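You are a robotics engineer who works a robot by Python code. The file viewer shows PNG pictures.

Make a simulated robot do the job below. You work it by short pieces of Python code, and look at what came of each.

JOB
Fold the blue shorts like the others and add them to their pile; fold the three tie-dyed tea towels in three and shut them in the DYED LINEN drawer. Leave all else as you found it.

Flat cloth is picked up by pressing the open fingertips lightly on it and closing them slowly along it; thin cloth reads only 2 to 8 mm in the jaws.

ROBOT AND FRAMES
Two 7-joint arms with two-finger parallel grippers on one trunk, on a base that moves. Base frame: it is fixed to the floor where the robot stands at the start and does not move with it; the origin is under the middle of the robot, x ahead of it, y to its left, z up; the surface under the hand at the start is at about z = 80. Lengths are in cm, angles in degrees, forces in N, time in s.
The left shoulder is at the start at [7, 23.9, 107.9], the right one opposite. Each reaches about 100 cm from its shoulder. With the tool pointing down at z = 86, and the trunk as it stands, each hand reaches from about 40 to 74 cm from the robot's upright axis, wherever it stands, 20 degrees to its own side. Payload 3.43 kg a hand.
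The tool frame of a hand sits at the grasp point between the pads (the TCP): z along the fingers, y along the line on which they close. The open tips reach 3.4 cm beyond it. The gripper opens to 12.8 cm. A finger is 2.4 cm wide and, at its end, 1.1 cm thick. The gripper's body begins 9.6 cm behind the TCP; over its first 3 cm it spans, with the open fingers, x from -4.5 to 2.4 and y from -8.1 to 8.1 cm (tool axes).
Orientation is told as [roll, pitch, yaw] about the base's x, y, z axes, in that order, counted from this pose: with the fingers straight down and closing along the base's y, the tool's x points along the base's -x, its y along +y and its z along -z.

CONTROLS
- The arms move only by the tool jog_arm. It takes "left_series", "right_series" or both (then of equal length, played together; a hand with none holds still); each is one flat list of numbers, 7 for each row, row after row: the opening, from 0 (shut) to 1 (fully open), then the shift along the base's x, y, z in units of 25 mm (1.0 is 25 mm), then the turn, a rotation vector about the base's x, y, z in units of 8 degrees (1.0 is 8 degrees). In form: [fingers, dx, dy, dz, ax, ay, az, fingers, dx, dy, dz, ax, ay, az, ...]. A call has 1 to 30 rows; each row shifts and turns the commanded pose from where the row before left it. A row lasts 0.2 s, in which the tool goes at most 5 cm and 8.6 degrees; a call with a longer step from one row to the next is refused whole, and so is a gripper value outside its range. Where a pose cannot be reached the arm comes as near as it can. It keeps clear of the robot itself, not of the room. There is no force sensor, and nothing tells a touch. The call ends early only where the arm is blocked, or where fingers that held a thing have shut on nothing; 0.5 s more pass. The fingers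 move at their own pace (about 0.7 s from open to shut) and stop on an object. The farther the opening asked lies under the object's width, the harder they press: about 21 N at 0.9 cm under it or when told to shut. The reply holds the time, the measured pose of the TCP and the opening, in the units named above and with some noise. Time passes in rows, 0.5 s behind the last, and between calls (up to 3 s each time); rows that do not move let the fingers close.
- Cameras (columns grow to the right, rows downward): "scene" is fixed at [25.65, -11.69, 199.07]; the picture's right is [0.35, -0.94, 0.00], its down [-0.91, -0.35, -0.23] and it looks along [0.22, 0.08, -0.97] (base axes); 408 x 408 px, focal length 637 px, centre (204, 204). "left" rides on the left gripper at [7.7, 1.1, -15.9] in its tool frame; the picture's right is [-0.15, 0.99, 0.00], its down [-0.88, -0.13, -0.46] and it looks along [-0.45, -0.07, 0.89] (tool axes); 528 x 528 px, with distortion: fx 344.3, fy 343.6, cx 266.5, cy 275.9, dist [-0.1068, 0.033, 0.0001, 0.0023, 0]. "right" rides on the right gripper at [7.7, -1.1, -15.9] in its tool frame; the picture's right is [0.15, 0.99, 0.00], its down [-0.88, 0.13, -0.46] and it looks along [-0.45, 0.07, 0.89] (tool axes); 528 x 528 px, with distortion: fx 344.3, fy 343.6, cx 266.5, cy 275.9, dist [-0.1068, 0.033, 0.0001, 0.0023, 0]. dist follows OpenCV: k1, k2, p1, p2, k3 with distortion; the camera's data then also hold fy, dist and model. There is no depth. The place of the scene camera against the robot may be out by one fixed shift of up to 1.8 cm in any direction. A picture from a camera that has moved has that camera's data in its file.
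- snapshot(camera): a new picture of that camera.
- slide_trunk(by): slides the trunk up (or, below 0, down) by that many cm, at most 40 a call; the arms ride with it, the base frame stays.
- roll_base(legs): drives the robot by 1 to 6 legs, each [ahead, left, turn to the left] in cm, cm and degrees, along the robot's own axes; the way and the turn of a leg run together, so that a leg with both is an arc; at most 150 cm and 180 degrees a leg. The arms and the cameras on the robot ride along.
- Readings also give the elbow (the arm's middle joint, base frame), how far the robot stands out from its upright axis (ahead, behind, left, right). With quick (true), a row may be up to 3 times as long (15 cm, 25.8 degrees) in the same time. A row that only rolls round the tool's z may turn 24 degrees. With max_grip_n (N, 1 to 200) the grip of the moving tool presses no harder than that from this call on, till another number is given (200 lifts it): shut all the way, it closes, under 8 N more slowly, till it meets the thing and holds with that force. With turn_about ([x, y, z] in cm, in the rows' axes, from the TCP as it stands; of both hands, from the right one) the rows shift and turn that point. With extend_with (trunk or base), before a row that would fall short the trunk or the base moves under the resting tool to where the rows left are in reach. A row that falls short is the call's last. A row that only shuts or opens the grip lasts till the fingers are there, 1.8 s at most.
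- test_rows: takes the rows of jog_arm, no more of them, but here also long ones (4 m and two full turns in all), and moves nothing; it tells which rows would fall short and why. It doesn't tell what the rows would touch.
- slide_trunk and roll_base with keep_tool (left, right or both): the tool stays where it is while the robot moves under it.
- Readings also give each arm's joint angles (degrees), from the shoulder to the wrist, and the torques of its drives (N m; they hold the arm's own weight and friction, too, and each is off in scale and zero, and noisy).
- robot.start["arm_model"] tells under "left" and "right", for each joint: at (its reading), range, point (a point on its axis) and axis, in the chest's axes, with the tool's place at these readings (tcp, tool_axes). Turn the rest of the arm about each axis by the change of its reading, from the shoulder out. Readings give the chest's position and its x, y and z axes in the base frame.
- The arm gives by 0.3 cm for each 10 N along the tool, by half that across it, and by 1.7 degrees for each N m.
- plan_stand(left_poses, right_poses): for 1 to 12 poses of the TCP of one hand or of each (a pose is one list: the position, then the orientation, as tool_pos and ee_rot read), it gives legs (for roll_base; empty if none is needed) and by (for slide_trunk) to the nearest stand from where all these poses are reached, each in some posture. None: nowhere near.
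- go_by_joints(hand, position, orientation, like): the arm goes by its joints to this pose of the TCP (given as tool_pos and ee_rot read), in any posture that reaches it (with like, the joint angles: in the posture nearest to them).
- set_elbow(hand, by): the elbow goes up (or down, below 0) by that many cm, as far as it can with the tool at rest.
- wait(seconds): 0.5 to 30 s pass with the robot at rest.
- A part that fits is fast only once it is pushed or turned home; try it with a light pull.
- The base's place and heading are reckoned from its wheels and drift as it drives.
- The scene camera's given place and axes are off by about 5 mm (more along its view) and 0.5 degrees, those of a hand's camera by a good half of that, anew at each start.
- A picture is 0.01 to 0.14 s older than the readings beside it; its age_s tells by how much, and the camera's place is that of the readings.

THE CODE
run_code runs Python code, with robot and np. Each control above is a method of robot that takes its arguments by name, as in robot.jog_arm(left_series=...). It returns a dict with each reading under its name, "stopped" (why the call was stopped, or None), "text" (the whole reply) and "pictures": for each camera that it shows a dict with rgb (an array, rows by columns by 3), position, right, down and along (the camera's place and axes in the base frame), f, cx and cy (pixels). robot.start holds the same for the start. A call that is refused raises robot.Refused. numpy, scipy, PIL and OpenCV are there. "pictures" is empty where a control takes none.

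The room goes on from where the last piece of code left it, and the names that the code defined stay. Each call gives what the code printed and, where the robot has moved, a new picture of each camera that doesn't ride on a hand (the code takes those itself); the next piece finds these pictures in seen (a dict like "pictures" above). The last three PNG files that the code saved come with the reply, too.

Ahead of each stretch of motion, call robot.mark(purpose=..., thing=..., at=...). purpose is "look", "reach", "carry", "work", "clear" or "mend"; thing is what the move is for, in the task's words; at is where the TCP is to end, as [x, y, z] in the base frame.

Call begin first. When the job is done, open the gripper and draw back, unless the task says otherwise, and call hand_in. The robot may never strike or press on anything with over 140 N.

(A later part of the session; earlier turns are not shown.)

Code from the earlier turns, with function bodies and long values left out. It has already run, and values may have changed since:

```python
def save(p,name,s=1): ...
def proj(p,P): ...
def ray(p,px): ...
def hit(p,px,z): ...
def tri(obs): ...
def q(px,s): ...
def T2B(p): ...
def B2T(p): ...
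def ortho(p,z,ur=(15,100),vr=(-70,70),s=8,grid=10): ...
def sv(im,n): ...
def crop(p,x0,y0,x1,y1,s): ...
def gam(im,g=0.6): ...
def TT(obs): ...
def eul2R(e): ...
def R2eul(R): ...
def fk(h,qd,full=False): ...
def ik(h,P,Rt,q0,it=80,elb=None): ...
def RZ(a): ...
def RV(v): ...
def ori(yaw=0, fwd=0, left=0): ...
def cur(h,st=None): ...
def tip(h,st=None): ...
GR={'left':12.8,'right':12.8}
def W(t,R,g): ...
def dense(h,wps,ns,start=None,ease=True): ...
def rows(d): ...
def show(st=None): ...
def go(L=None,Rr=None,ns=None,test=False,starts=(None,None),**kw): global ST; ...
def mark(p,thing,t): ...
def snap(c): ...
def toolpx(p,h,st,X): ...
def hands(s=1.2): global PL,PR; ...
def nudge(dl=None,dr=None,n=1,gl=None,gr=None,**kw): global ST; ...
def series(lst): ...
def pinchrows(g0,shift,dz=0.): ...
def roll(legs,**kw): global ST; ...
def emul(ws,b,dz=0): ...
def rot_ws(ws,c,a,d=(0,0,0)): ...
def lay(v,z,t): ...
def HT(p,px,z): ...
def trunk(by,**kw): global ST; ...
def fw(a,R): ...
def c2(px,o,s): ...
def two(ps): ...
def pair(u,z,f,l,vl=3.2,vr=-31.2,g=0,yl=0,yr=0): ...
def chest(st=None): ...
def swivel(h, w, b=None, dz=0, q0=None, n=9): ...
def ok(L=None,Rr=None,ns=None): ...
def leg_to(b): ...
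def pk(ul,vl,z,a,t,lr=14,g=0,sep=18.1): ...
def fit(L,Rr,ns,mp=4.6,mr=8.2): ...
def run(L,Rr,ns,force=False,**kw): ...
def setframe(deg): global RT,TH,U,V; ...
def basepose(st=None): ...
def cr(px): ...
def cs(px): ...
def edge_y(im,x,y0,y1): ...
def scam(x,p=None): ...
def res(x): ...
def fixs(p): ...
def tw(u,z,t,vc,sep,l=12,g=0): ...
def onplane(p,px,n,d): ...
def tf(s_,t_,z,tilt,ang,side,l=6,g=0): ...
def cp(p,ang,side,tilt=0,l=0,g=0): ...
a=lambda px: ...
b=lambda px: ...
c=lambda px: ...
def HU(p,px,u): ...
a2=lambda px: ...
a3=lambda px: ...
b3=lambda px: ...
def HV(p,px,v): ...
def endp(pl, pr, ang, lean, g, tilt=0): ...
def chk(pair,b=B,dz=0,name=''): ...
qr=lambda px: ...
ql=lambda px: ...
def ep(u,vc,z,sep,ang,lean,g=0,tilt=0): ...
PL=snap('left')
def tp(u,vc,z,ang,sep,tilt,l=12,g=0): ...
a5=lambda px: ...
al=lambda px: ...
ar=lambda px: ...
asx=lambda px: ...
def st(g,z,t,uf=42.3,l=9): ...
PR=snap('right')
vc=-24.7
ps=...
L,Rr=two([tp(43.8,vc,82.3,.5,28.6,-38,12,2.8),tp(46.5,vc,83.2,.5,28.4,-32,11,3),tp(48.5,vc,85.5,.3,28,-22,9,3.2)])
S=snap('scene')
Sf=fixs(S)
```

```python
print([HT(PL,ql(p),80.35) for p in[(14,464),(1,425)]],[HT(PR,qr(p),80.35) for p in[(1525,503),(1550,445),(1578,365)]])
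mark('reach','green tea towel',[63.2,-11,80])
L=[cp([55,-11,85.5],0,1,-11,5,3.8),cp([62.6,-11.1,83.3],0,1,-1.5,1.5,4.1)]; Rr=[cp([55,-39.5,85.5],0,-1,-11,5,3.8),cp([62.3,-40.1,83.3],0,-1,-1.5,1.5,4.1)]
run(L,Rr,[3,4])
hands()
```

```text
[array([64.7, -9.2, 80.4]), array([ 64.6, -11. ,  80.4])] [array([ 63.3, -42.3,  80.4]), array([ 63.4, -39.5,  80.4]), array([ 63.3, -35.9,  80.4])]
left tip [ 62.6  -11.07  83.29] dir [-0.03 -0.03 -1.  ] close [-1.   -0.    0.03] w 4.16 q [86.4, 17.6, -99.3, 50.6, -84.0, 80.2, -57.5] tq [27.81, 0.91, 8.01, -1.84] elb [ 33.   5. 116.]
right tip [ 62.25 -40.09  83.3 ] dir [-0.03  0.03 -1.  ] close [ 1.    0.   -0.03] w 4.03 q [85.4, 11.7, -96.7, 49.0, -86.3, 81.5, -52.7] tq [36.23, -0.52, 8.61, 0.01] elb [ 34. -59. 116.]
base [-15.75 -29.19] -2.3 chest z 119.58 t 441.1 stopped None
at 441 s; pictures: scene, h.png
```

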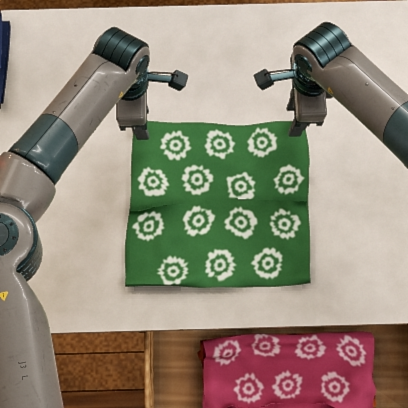

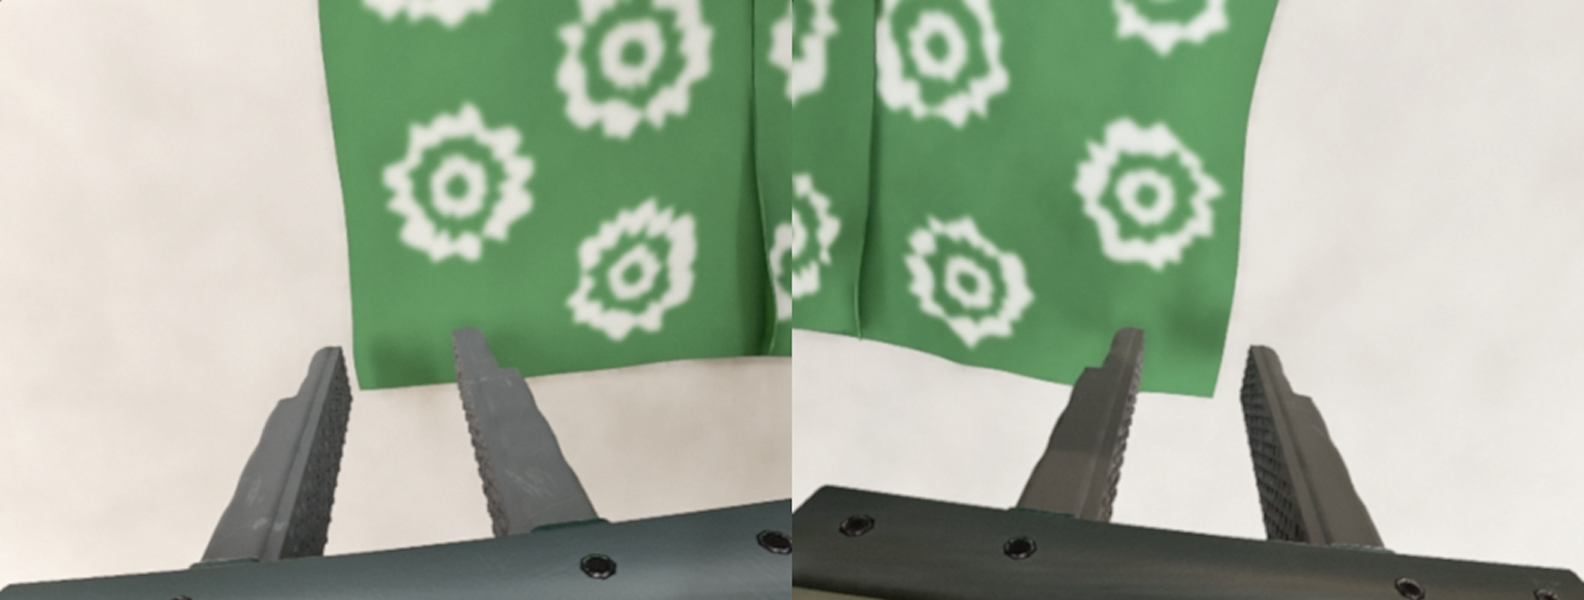

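```python
hl_=[HT(PL,ql(p),80.3) for p in[(359,389),(353,340),(351,290)]]; hr_=[HT(PR,qr(p),80.3) for p in[(1213,398),(1224,340),(1234,290)]]; print(hl_,hr_)
pl=np.array([hl_[1][0]-1.45,hl_[0][1]-2.2,79.87]); pr=np.array([hr_[1][0]-1.45,hr_[0][1]+2.2,79.87]); print(pl,pr)
L=[cp(pl+[0,0,.9],0,1,-1.5,1,4.2),cp(pl,0,1,-1.5,1,4.2)]; Rr=[cp(pr+[0,0,.9],0,-1,-1.5,1,4.2),cp(pr,0,-1,-1.5,1,4.2)]
if run(L,Rr,[2,2]):
    ST=robot.jog_arm(left_series=series(pinchrows(4.2,[-1.6,0,0])),right_series=series(pinchrows(4.2,[-1.6,0,0]))); GR.update(left=0,right=0); show()
hands()
```

```text
[array([64.7, -9.2, 80.3]), array([ 64.5, -11.6,  80.3]), array([ 64.2, -13.9,  80.3])] [array([ 63.6, -42.5,  80.3]), array([ 63.6, -39.6,  80.3]), array([ 63.6, -37.3,  80.3])]
[ 63.05 -11.4   79.87] [ 62.15 -40.3   79.87]
left tip [ 63.06 -11.44  80.13] dir [-0.03 -0.02 -1.  ] close [-1.    0.01  0.03] w 4.16 q [83.8, 15.3, -99.7, 46.2, -85.0, 78.2, -59.9] tq [24.15, 1.17, 6.05, -2.03] elb [ 33.   3. 114.]
right tip [ 62.19 -40.32  80.09] dir [-0.02  0.02 -1.  ] close [ 1.    0.   -0.02] w 4.03 q [83.0, 11.4, -97.6, 48.2, -87.9, 78.7, -52.8] tq [32.81, -1.71, 8.43, 0.31] elb [ 34. -58. 114.]
base [-15.75 -29.18] -2.3 chest z 119.6 t 442.3 stopped None
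left tip [ 61.62 -11.46  80.17] dir [-0.02 -0.01 -1.  ] close [-1.    0.01  0.02] w 0.54 q [84.3, 18.0, -100.3, 53.2, -86.0, 77.4, -55.5] tq [22.3, 1.72, 6.12, -1.33] elb [ 33.   5. 115.]
right tip [ 60.68 -40.37  80.12] dir [-0.02  0.02 -1.  ] close [ 1.    0.   -0.02] w 0.43 q [83.3, 13.9, -98.0, 54.7, -88.6, 78.3, -48.9] tq [31.95, -0.57, 7.85, 0.77] elb [ 34. -60. 114.]
base [-15.74 -29.18] -2.3 chest z 119.58 t 444.2 stopped None
at 444 s; pictures: scene, h.png
```

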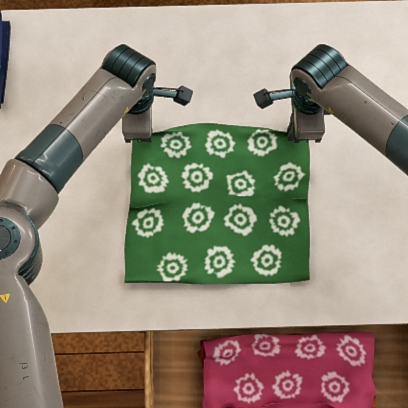

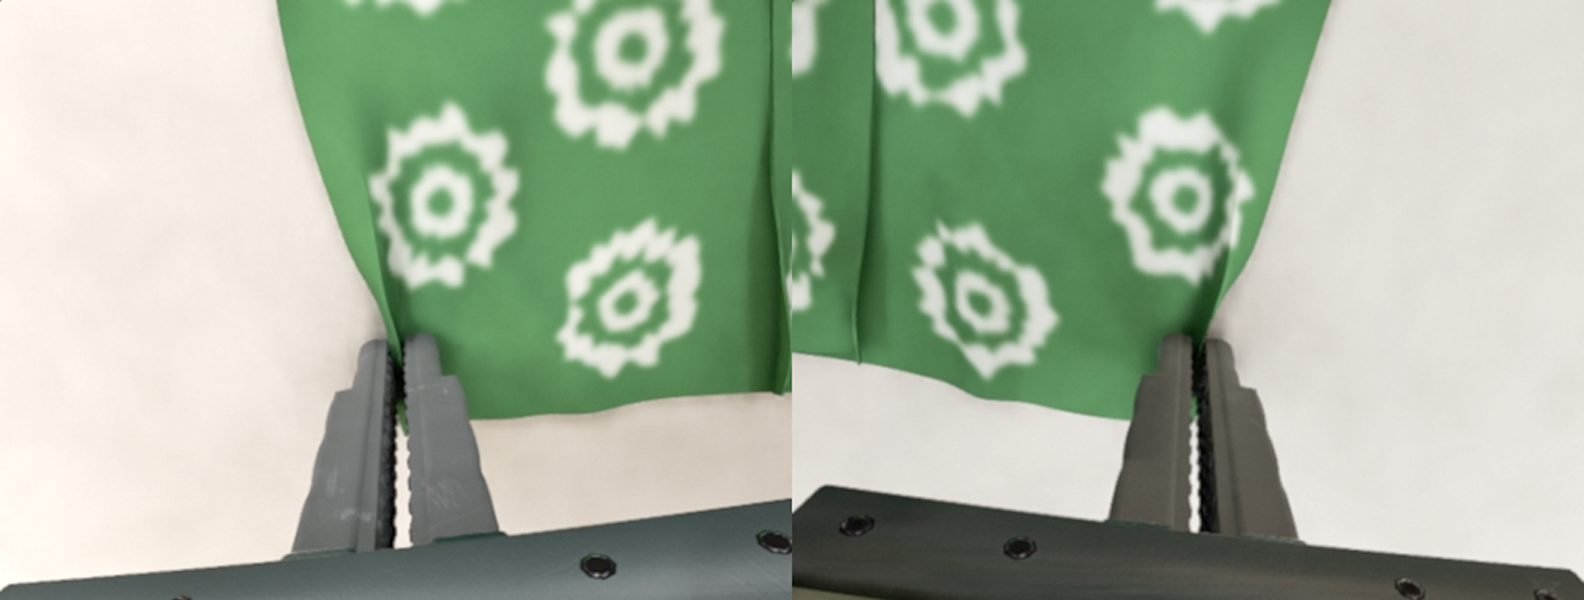

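```python
vc=-25.8
mark('work','green tea towel',[37.4,-11,82.6])
ps=[tp(60,vc,84,-1.6,29,4,4),tp(55,vc+.2,89,-.8,29.2,14,8),tp(47.5,vc+.5,90.2,.3,29.3,25,11),tp(41.2,vc+.8,87,1.2,29.3,34,12),tp(37.8,vc+1,82.9,1.6,29.3,37,12)]
L,Rr=two(ps)
run(L,Rr,[3,3,3,3,3])
hands()
S=snap('scene'); Sf=fixs(S); sv(ortho(Sf,81,(20,62),(-52,2),18,5),'c.png')
```

```text
left tip [ 37.19 -10.14  82.61] dir [ 0.59 -0.2  -0.78] close [-0.8  -0.03 -0.6 ] w 0.25 q [75.5, 54.7, -106.0, 140.4, -156.2, 69.8, 7.9] tq [12.87, 3.82, 7.91, 1.74] elb [ 18.  28. 112.]
right tip [ 38.08 -39.36  82.74] dir [ 0.58  0.23 -0.78] close [0.8  0.02 0.6 ] w 0.25 q [76.9, 40.5, -106.2, 137.5, -154.2, 76.5, 13.0] tq [21.65, 1.8, 9.7, 3.31] elb [ 25. -78. 110.]
base [-15.76 -29.19] -2.3 chest z 119.24 t 447.9 stopped None
at 448 s; pictures: scene, h.png, c.png
```

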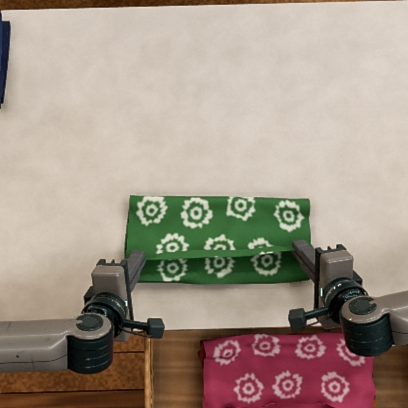

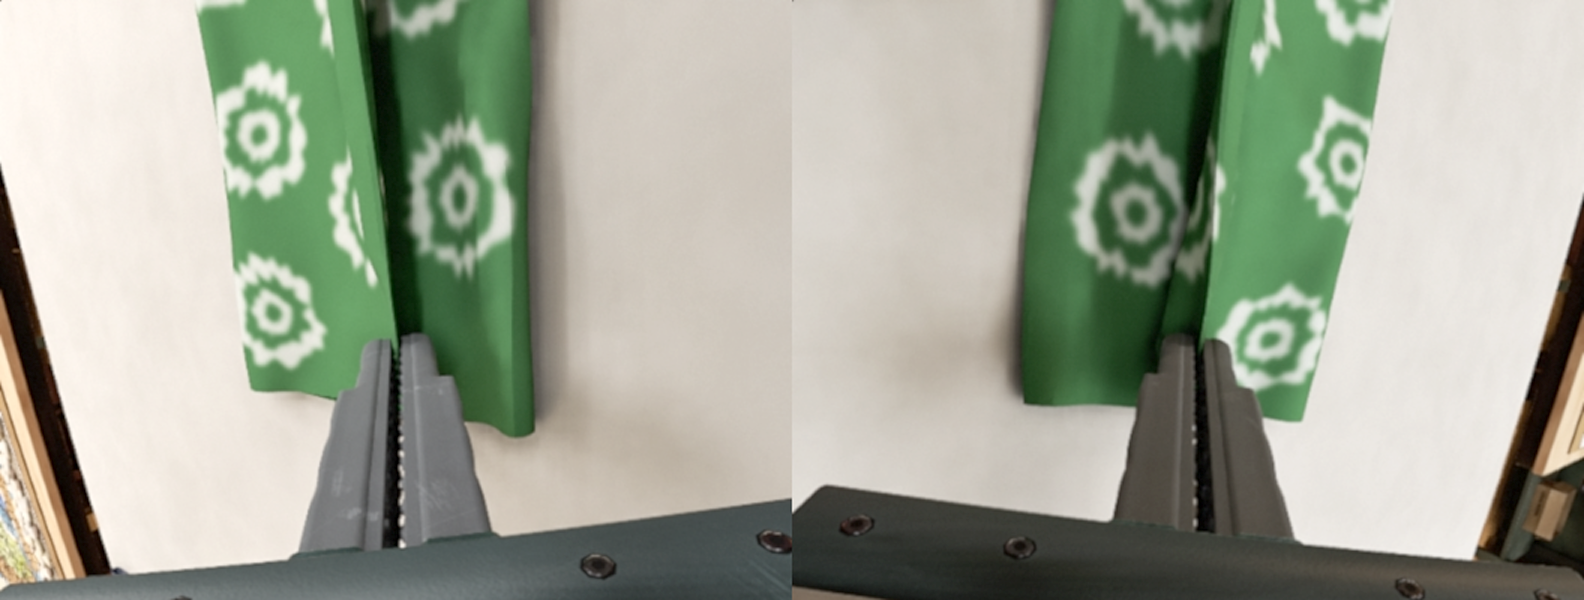

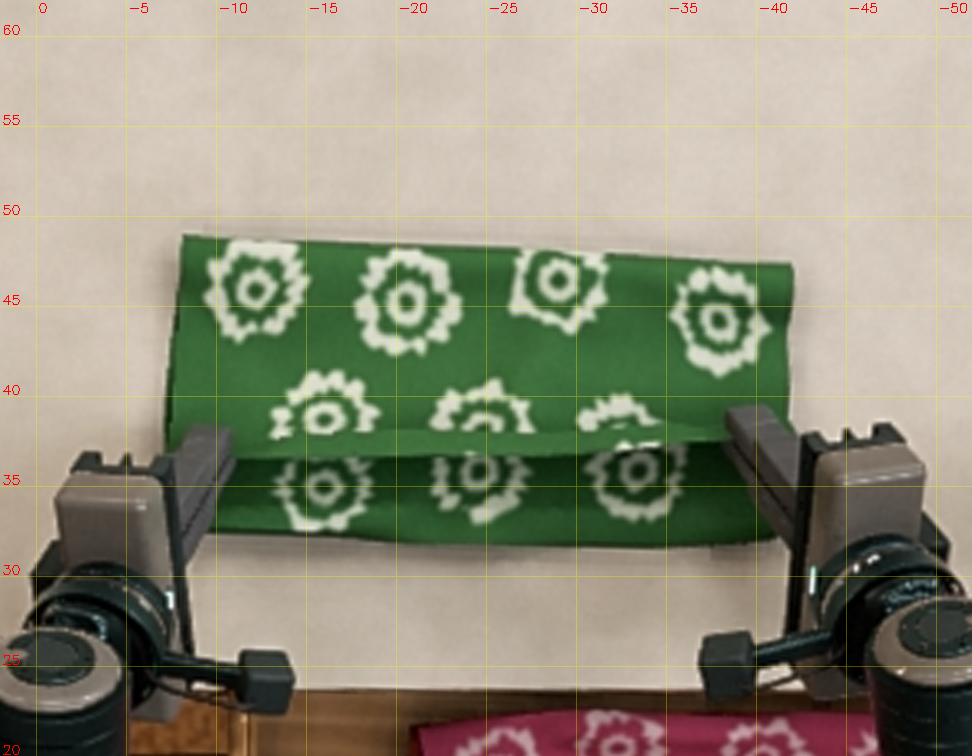

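```python
mark('clear','green tea towel',[35.5,-10,87])
ps=[tp(37.4,vc+1,83.3,1.6,29.3,35,12,2.6),tp(35.3,vc+1,84.6,1.6,29.5,27,11,3.2),tp(35.3,vc+1,87,1,30,18,9,4.5)]
L,Rr=two(ps)
run(L,Rr,[3,3,2])
hands()
S=snap('scene'); Sf=fixs(S); sv(ortho(Sf,81,(20,62),(-52,2),18,5),'c.png')
```

```text
left tip [35.07 -9.78 87.05] dir [ 0.3  -0.15 -0.94] close [-0.95 -0.01 -0.31] w 4.46 q [90.0, 52.5, -103.3, 136.2, -117.6, 70.9, -2.3] tq [14.5, -0.05, 9.13, 0.33] elb [ 20.  27. 119.]
right tip [ 35.6  -39.88  86.96] dir [ 0.3   0.16 -0.94] close [0.95 0.02 0.31] w 4.55 q [87.5, 39.5, -100.2, 133.7, -118.9, 75.5, 6.5] tq [22.57, -1.15, 8.75, 1.77] elb [ 27. -78. 117.]
base [-15.76 -29.19] -2.3 chest z 119.27 t 450.3 stopped None
at 450 s; pictures: scene, h.png, c.png
```

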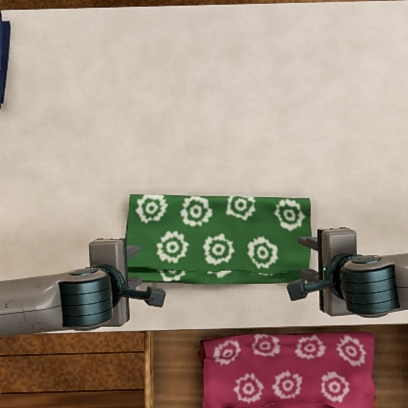

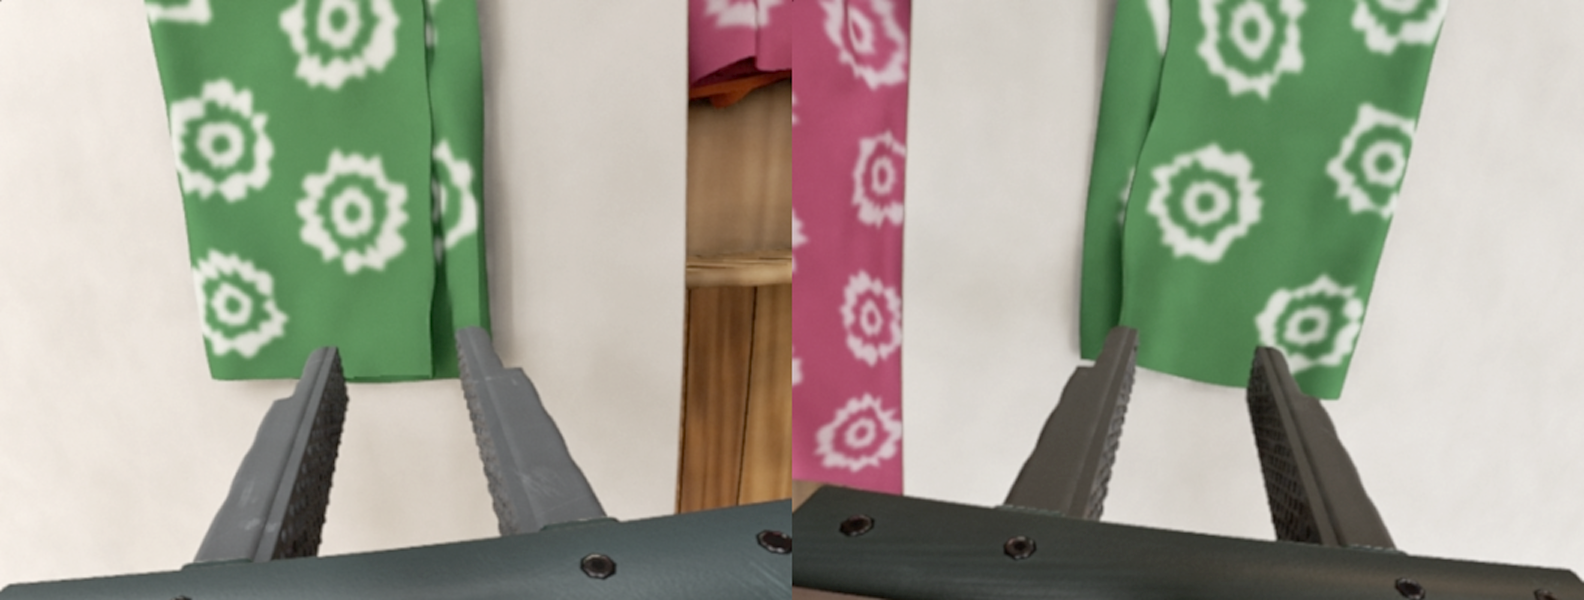

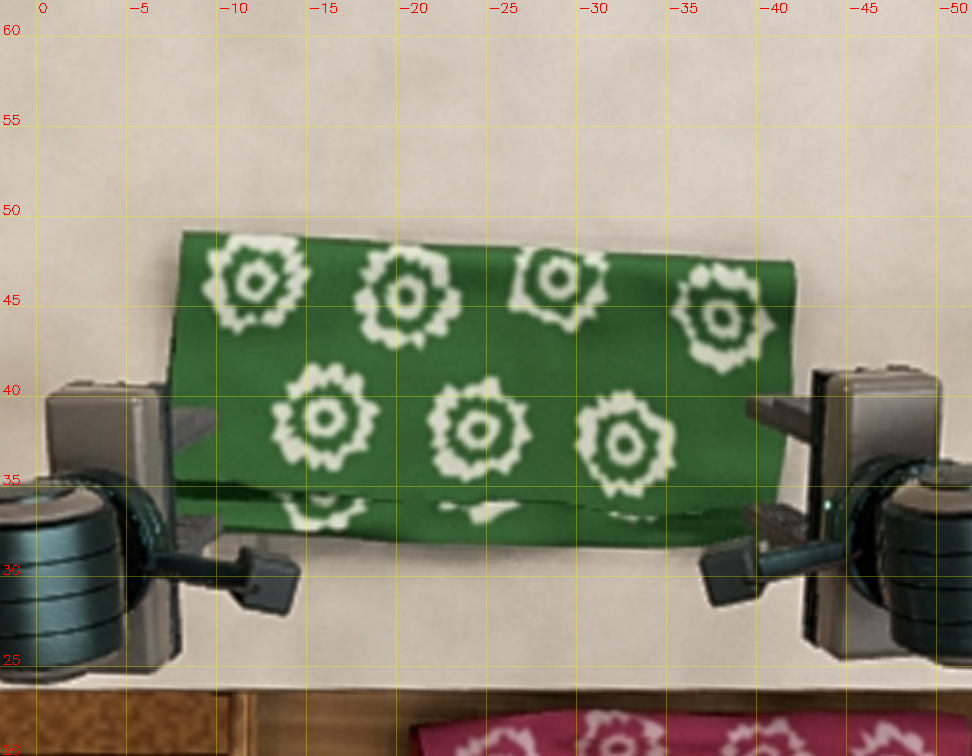

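```python
mark('reach','green tea towel',[40.8,-9.8,80.1])
L=[W([38.6,-9.9,87],fw(6,ori(43,0,-7)),5.6),W([40.8,-9.9,84.5],ori(-2,0,-4.5),6.4)]
Rr=[W([38,-39.8,87],fw(6,ori(-46,0,7)),5.6),W([39.7,-39.8,84.5],ori(-2,0,4.5),6.4)]
run(L,Rr,[6,6])
hands()
```

```text
left tip [40.78 -9.88 84.46] dir [-0.   -0.09 -1.  ] close [ 0.03  1.   -0.09] w 6.46 q [94.8, 41.9, -109.0, 110.4, -90.2, 69.4, -114.3] tq [19.44, -0.8, 9.49, -1.18] elb [ 25.  21. 121.]
right tip [ 39.7  -39.82  84.51] dir [ 0.    0.08 -1.  ] close [0.03 1.   0.08] w 6.46 q [93.9, 32.1, -107.5, 110.8, -91.7, 69.7, -99.7] tq [26.86, -2.88, 10.62, 0.36] elb [ 30. -73. 121.]
base [-15.76 -29.19] -2.3 chest z 119.21 t 454.0 stopped None
at 454 s; pictures: scene, h.png
```

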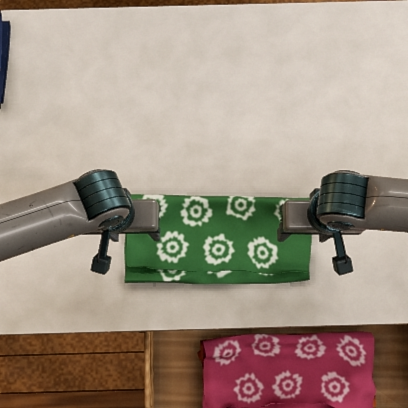

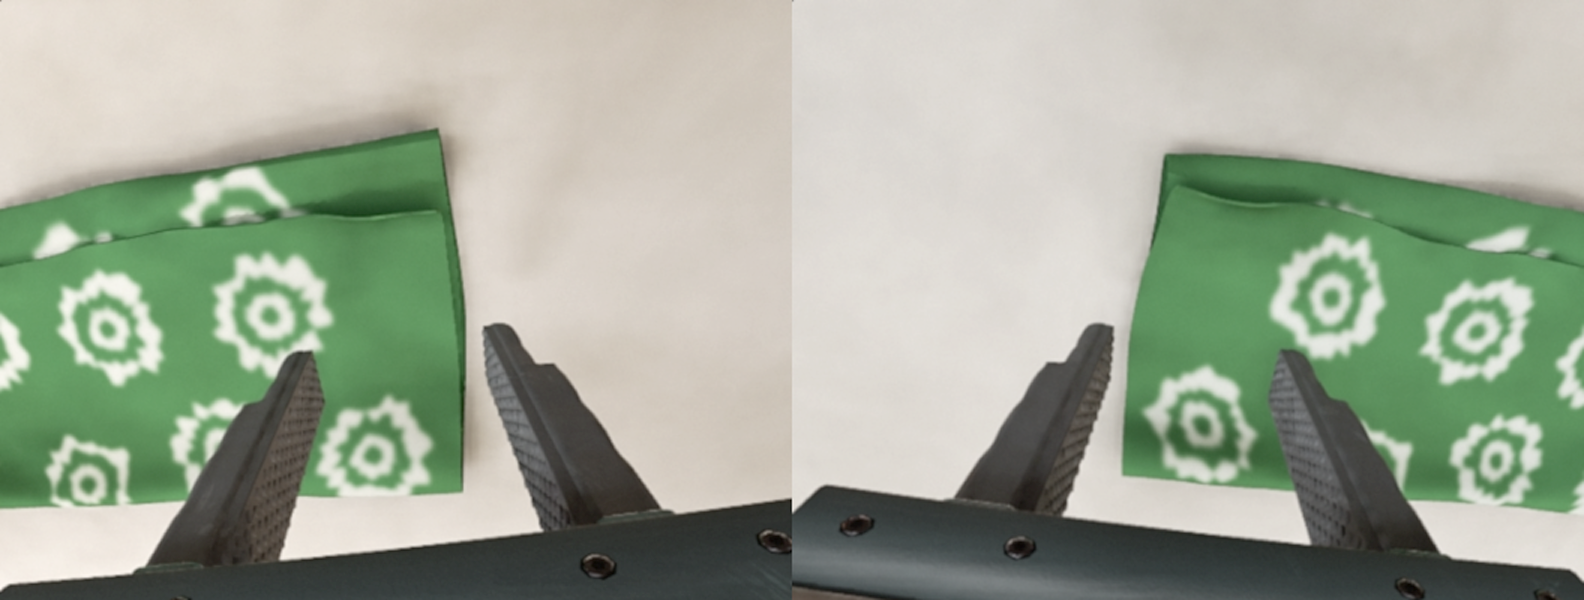

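```python
el=[HT(PL,ql(p),80.6) for p in[(438,128),(465,300),(466,350),(462,491)]]; er=[HT(PR,qr(p),80.6) for p in[(1166,154),(1135,290),(1128,345),(1123,476)]]; print(el,er)
ax=RZ(-2)@np.array([0,1.,0])
pl=np.array([(el[0][0]+el[3][0])/2,max(el[1][1],el[2][1]),80.08])-2.4*ax; pr=np.array([(er[0][0]+er[3][0])/2,er[2][1],80.08])+2.4*ax; print(pl,pr)
L,Rr=two([endp(pl+[0,0,1.8],pr+[0,0,1.8],-2,4.5,6.4),endp(pl,pr,-2,4.5,6.4)])
if run(L,Rr,[2,3]):
    ST=robot.jog_arm(left_series=series(pinchrows(6.4,-2.7*ax)),right_series=series(pinchrows(6.4,2.7*ax))); GR.update(left=0,right=0); show()
hands()
```

```text
[array([32.2, -7.2, 80.6]), array([39.4, -7. , 80.6]), array([41.8, -7.2, 80.6]), array([49.8, -8.4, 80.6])] [array([ 32. , -41.4,  80.6]), array([ 37.7, -42.3,  80.6]), array([ 40.4, -42.4,  80.6]), array([ 47.8, -42.2,  80.6])]
[40.91624121 -9.39853798 80.08      ] [ 39.98375879 -40.00146202  80.08      ]
left tip [40.91 -9.43 80.35] dir [ 0.   -0.07 -1.  ] close [ 0.04  1.   -0.07] w 6.44 q [91.0, 41.3, -110.3, 108.9, -94.7, 67.1, -114.5] tq [17.76, 0.3, 8.29, -0.8] elb [ 26.  21. 119.]
right tip [ 39.96 -40.    80.31] dir [ 0.    0.08 -1.  ] close [0.04 1.   0.08] w 6.48 q [90.0, 31.5, -109.0, 108.7, -95.7, 67.6, -99.5] tq [25.06, -2.52, 9.66, 0.71] elb [ 30. -73. 118.]
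base [-15.75 -29.19] -2.3 chest z 119.23 t 455.4 stopped None
left tip [ 40.85 -12.14  80.25] dir [-0.   -0.08 -1.  ] close [ 0.04  1.   -0.08] w 0.88 q [90.3, 38.2, -109.5, 108.2, -94.5, 67.4, -112.2] tq [18.83, -0.27, 9.1, -0.57] elb [ 27.  19. 118.]
right tip [ 40.01 -37.26  80.27] dir [ 0.    0.08 -1.  ] close [0.04 1.   0.08] w 0.86 q [89.5, 28.1, -108.2, 107.3, -95.9, 67.9, -97.5] tq [25.07, -2.35, 8.88, 1.32] elb [ 31. -70. 118.]
base [-15.76 -29.19] -2.3 chest z 119.21 t 458.0 stopped None
at 458 s; pictures: scene, h.png
```

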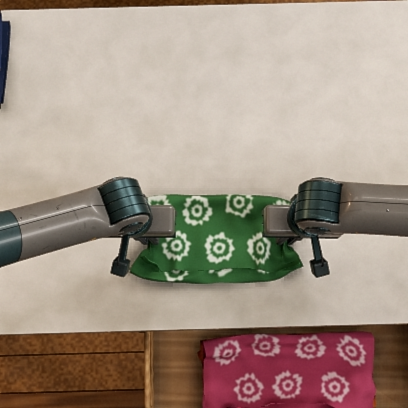

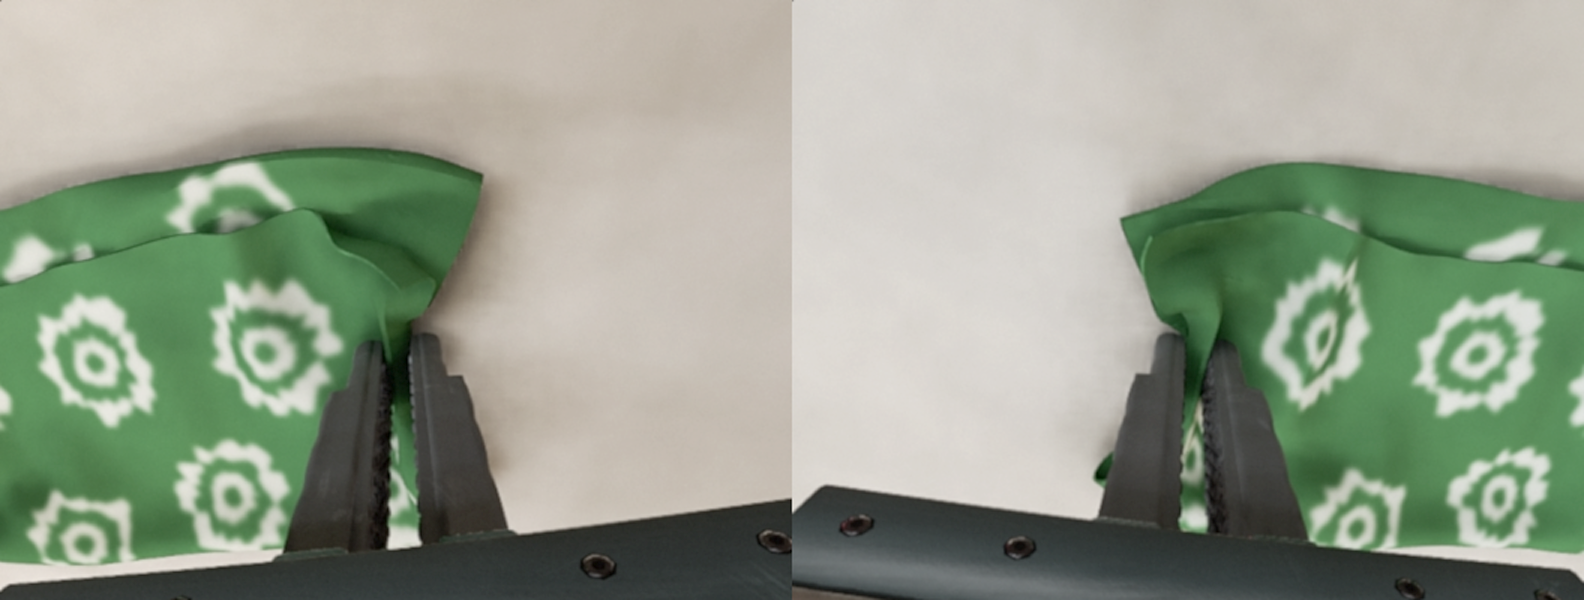

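```python
mark('carry','green tea towel',[15,-24.4,69.3])
trunk(10)
if min(ST['left_gripper_width'],ST['right_gripper_width'])>.4:
    L,Rr=two([ep(28,-27,88.5,25.9,-.7,12,0,-3),ep(18,-33,84.5,26.1,0,15,0,-9),ep(15.6,-37,78.5,26.1,0,15,0,-5),ep(15.2,-37.3,72.8,26.1,0,15,0,0)])
    run(L,Rr,[5,4,3,3])
hands()
```

```text
left tip [ 40.91 -12.17  90.04] dir [-0.   -0.08 -1.  ] close [ 0.04  1.   -0.08] w 0.86 q [90.9, 38.0, -110.6, 108.2, -94.3, 66.5, -112.1] tq [21.21, 0.92, 9.78, -0.51] elb [ 27.  19. 129.]
right tip [ 40.05 -37.27  90.02] dir [ 0.    0.08 -1.  ] close [0.04 1.   0.08] w 0.77 q [89.4, 28.0, -108.4, 107.3, -95.9, 67.8, -97.4] tq [27.43, -1.55, 10.36, 2.0] elb [ 31. -70. 128.]
base [-15.76 -29.19] -2.3 chest z 129.24 t 459.8 stopped None
left tip [ 15.19 -24.13  72.83] dir [-0.   -0.25 -0.97] close [ 0.    0.97 -0.25] w 0.85 q [59.8, 30.3, -116.7, 128.4, -143.2, 64.1, -68.5] tq [13.76, 3.15, 6.56, 4.47] elb [ 24.  14. 109.]
right tip [ 15.18 -50.35  72.86] dir [ 0.    0.26 -0.97] close [-0.    0.97  0.26] w 0.76 q [61.2, 55.9, -119.9, 131.6, -143.3, 51.3, -87.0] tq [14.96, 4.42, 5.91, 5.03] elb [ 14. -87. 115.]
base [-15.76 -29.19] -2.3 chest z 129.21 t 464.1 stopped None
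at 464 s; pictures: scene, h.png
```

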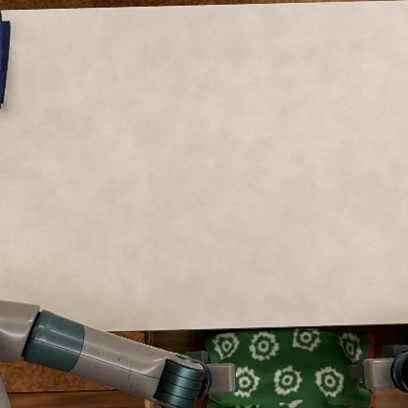

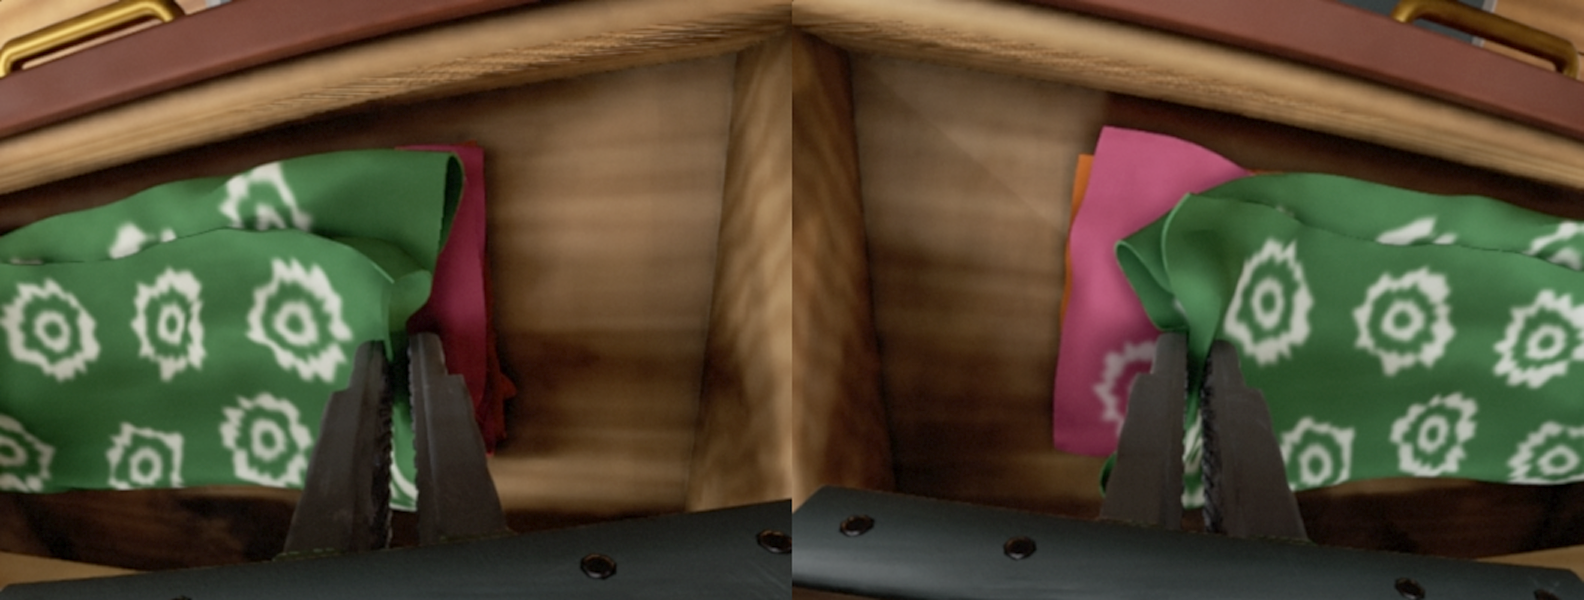

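```python
L,Rr=two([ep(14.8,-37.5,69.2,26.2,0,11),ep(14.8,-37.5,69.4,27.6,0,9,2.3),ep(14.8,-37.5,69.6,31.4,0,5,5.8)])
run(L,Rr,[4,3,4])
hands()
```

```text
left tip [ 14.76 -21.83  69.58] dir [ 0.   -0.09 -1.  ] close [ 0.    1.   -0.09] w 5.8 q [58.9, 26.1, -119.4, 124.4, -141.5, 70.8, -67.0] tq [14.16, 2.41, 6.34, 4.63] elb [ 25.  11. 107.]
right tip [ 14.87 -53.18  69.61] dir [-0.    0.09 -1.  ] close [0.   1.   0.09] w 5.78 q [58.7, 52.1, -120.3, 128.6, -144.8, 60.2, -84.7] tq [15.74, 6.2, 5.63, 6.23] elb [ 15. -85. 113.]
base [-15.76 -29.19] -2.3 chest z 129.21 t 466.9 stopped None
at 467 s; pictures: scene, h.png
```

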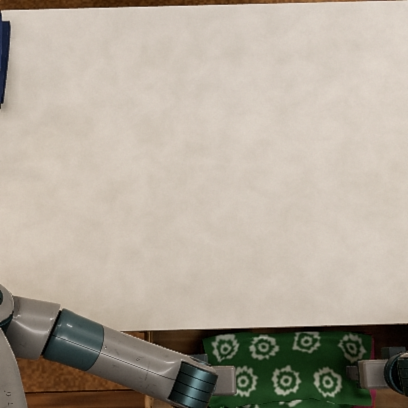

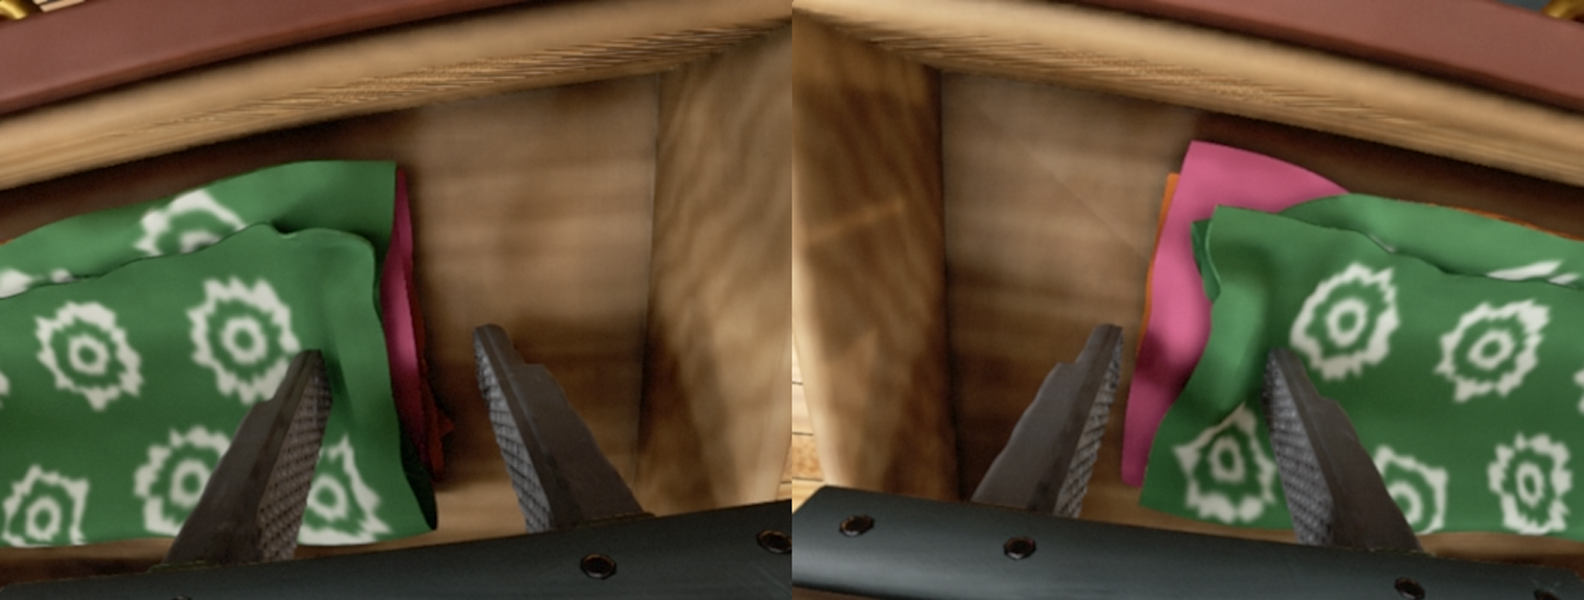

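```python
mark('clear','green tea towel',[15.4,-20,79])
L,Rr=two([ep(14.8,-37.5,68.8,32.2,0,5,5.0),ep(14.8,-37.5,68.6,35.8,0,5,2.6),ep(14.8,-37.5,71.3,36.6,0,5,2.6),ep(15.4,-37.5,79,35,0,4,2.6,-7)])
run(L,Rr,[2,4,2,3])
hands()
S=snap('scene'); Sf=fixs(S)
sv(gam(crop(S,140,315,408,408,5),.7),'c.png')
```

```text
left tip [ 15.41 -19.97  79.04] dir [-0.12 -0.07 -0.99] close [-0.01  1.   -0.07] w 2.63 q [70.1, 29.4, -115.1, 132.6, -122.3, 72.3, -69.9] tq [15.46, 1.04, 7.43, 3.09] elb [ 27.  13. 115.]
right tip [ 15.38 -55.06  78.96] dir [-0.11  0.07 -0.99] close [0.01 1.   0.07] w 2.59 q [72.6, 56.9, -119.9, 136.5, -124.4, 65.3, -91.9] tq [16.8, 2.02, 7.11, 5.42] elb [ 16. -87. 120.]
base [-15.76 -29.19] -2.3 chest z 129.2 t 469.7 stopped None
at 470 s; pictures: scene, h.png, c.png
```

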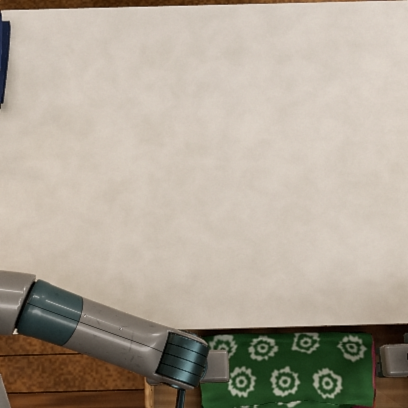

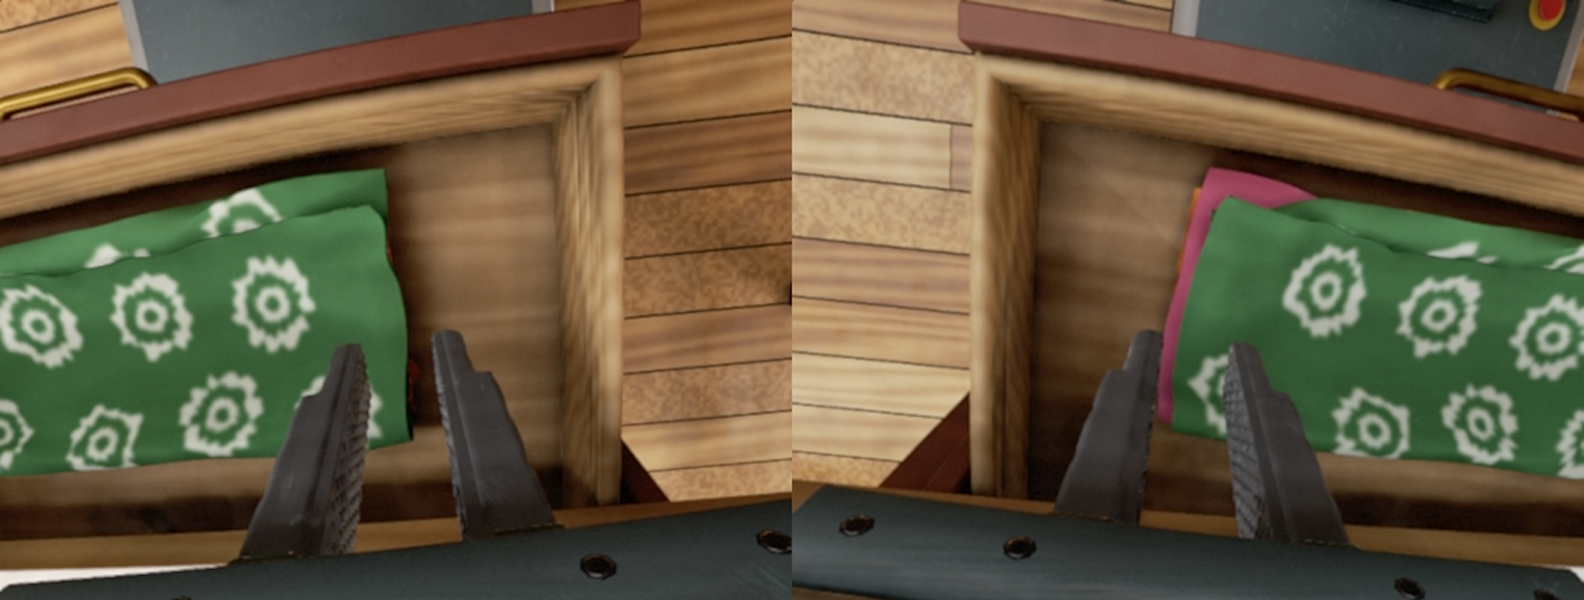

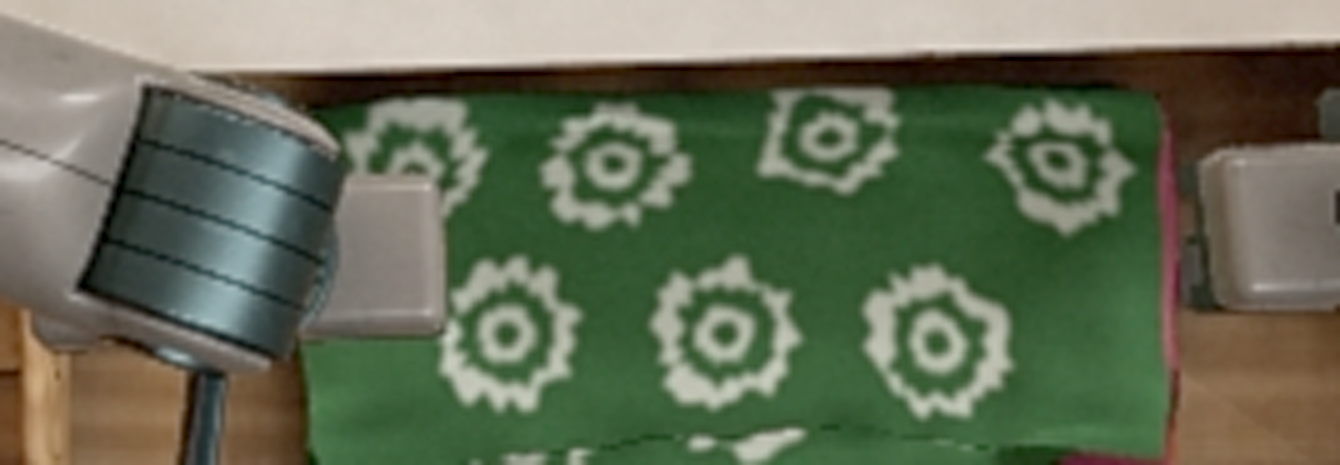

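```python
c5=lambda px:c2(px,(140,315),5)
print('mid flower',TT([(PL,ql((37,323))),(PR,qr((1552,336)))]))
print('far flowers',TT([(PL,ql((101,441))),(Sf,c5((612,165)))]),TT([(PR,qr((1480,424))),(Sf,c5((612,165)))]),TT([(PR,qr((1372,428))),(Sf,c5((828,137)))]))
print('near flowers',TT([(PR,qr((1438,312))),(Sf,c5((718,333)))]),TT([(PR,qr((1324,289))),(Sf,c5((935,342)))]),TT([(PL,ql((152,315))),(PR,qr((1438,312)))]))
```

```text
mid flower (array([ 11.95, -37.56,  76.75]), array([0.34, 0.34]))
far flowers (array([ 18.47, -32.72,  79.93]), array([1.8, 1.8])) (array([ 20.11, -32.95,  68.06]), array([0.08, 0.08])) (array([ 20.91, -41.45,  68.99]), array([0.12, 0.12]))
near flowers (array([ 13.3 , -37.09,  65.58]), array([0.21, 0.21])) (array([ 12.81, -45.68,  66.07]), array([0.14, 0.14])) (array([ 13.06, -37.62,  66.53]), array([0.05, 0.05]))
at 470 s; pictures: none, as the robot has not moved
```

```python
mark('reach','DYED LINEN drawer',[0,-37.5,72])
L=[W([16.5,-15,83.5],fw(-9,ori(0,0,-3)),3.5),W([20,-3,87],fw(-6,ori(0,0,-2)),5)]
Rr=[W([16,-52,82],fw(-8,ori(0,0,3)),1.6),W([20,-41,83],fw(2,ori(0,0,0)),0)]
if run(L,Rr,[3,4]):
    roll([[-25,0,0]])
hands()
```

```text
left tip [20.05 -2.96 86.96] dir [-0.11 -0.04 -0.99] close [-0.    1.   -0.04] w 5.0 q [85.5, 57.3, -116.8, 137.6, -108.7, 70.3, -97.4] tq [13.18, 1.29, 6.74, 2.09] elb [ 17.  29. 126.]
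right tip [ 20.05 -40.93  83.01] dir [ 0.03 -0.01 -1.  ] close [ 0.    1.   -0.01] w 0.0 q [74.8, 30.6, -113.0, 136.4, -123.4, 80.5, -67.7] tq [21.75, -0.48, 8.82, 3.95] elb [ 28. -72. 118.]
base [-15.75 -29.19] -2.3 chest z 129.21 t 471.9 stopped None
left tip [-4.95 -3.05 86.91] dir [-0.11 -0.04 -0.99] close [ 0.    1.   -0.04] w 5.0 q [85.5, 57.2, -116.8, 137.6, -108.7, 70.3, -97.4] tq [12.46, 2.13, 7.25, 1.87] elb [ -8.  29. 126.]
right tip [ -5.07 -41.01  83.  ] dir [ 0.03 -0.   -1.  ] close [ 0.01  1.   -0.  ] w 0.0 q [74.8, 30.6, -113.0, 136.5, -123.4, 80.5, -67.7] tq [22.44, 0.03, 7.98, 4.59] elb [  3. -72. 118.]
base [-40.86 -28.91] -2.5 chest z 129.2 t 474.4 stopped None
at 474 s; pictures: scene, h.png
```

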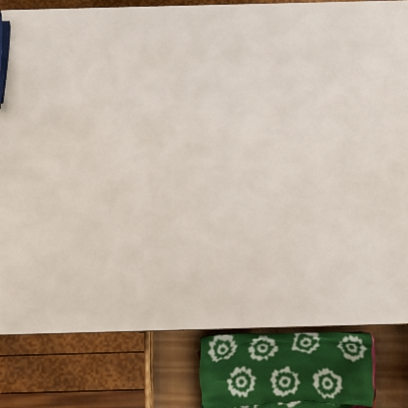

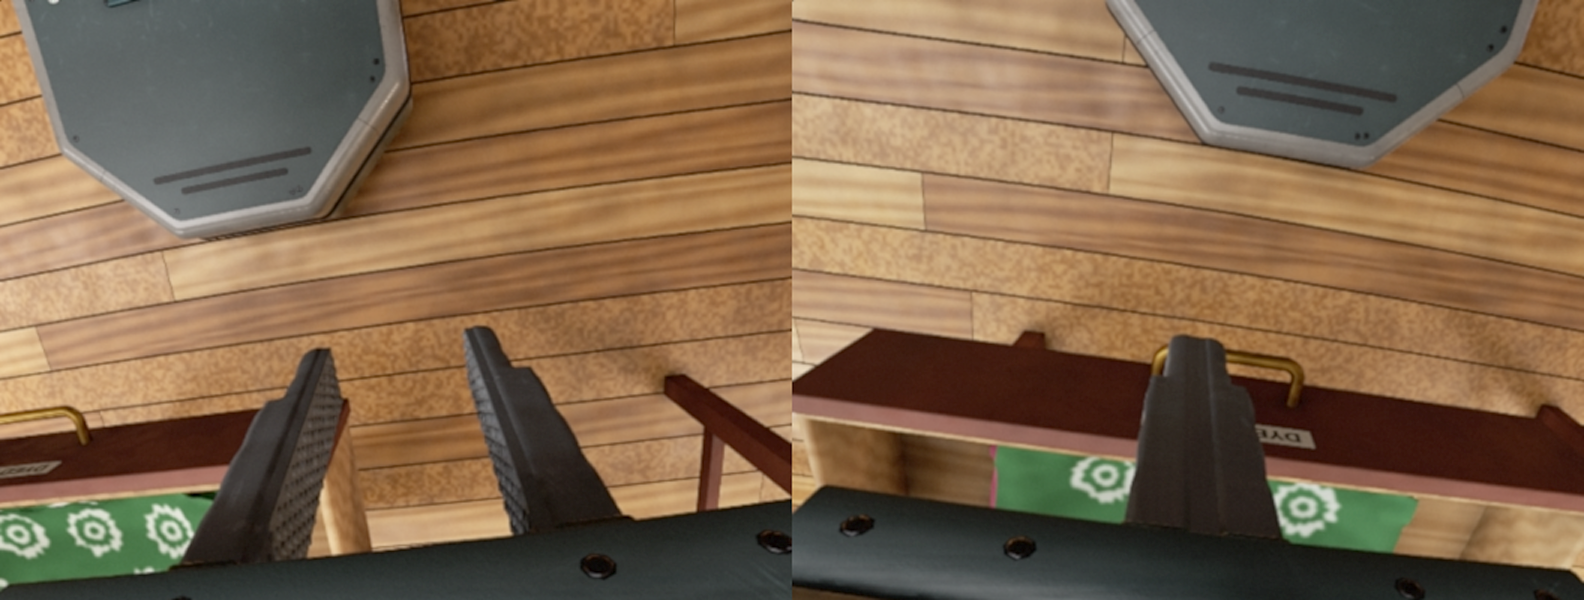

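```python
print('post',TT([(PL,ql((86,443))),(PR,qr((1293,406)))]),'label',TT([(PL,ql((54,478))),(PR,qr((1315,449)))]))
print('front top',[HT(PR,qr(p),76.6) for p in[(900,405),(1100,430),(1400,474)]],HT(PL,ql((100,478)),76.6))
print('bar',HT(PR,qr((1260,360)),68.7))
```

```text
post (array([  2.78, -32.65,  69.37]), array([0.03, 0.03])) label (array([  3.21, -32.04,  74.65]), array([0.23, 0.23]))
front top [array([  2.4, -57.1,  76.6]), array([  2.3, -45.3,  76.6]), array([  2.8, -27.1,  76.6])] [  3.  -26.5  76.6]
bar [ -0.1 -35.6  68.7]
at 474 s; pictures: none, as the robot has not moved
```

```python
Rr=[W([-2,-38.5,76],fw(12,ori(0)),0),W([1.2,-37.5,72],fw(18,ori(0)),0)]
if run(None,Rr,[4,4]):
    mark('work','DYED LINEN drawer',[22.6,-37.5,72])
    run(None,[W([3,-37.5,72],fw(18.5,ori(0)),0),W([18.5,-37.5,72],fw(27,ori(0)),0),W([20.9,-37.5,72],fw(28,ori(0)),0)],[3,9,3])
hands()
S=snap('scene'); sv(gam(crop(S,140,300,408,370,5),.7),'c.png')
```

```text
left tip [-4.99 -3.04 86.93] dir [-0.11 -0.04 -0.99] close [ 0.    1.   -0.04] w 5.0 q [85.5, 57.2, -116.8, 137.6, -108.7, 70.3, -97.3] tq [13.15, 1.86, 7.15, 1.76] elb [ -8.  29. 126.]
right tip [  1.14 -37.62  72.03] dir [ 0.31  0.   -0.95] close [0. 1. 0.] w 0.0 q [63.3, 23.9, -119.3, 121.9, -151.2, 80.4, -64.2] tq [21.76, -0.63, 7.28, 5.59] elb [  2. -68. 110.]
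base [-40.86 -28.91] -2.5 chest z 129.21 t 477.2 stopped None
left tip [-5.   -3.05 86.95] dir [-0.11 -0.04 -0.99] close [ 0.    1.   -0.04] w 5.0 q [85.4, 57.2, -116.8, 137.6, -108.8, 70.3, -97.3] tq [12.53, 1.96, 7.03, 1.72] elb [ -8.  29. 126.]
right tip [ 20.35 -37.66  71.69] dir [ 0.45 -0.01 -0.89] close [ 0.    1.   -0.01] w 0.0 q [69.5, 21.4, -116.9, 98.3, -147.6, 64.3, -76.9] tq [33.96, -2.98, 12.86, 0.39] elb [  4. -66. 114.]
base [-40.86 -28.91] -2.5 chest z 129.28 t 480.5 stopped None
at 481 s; pictures: scene, h.png, c.png
```

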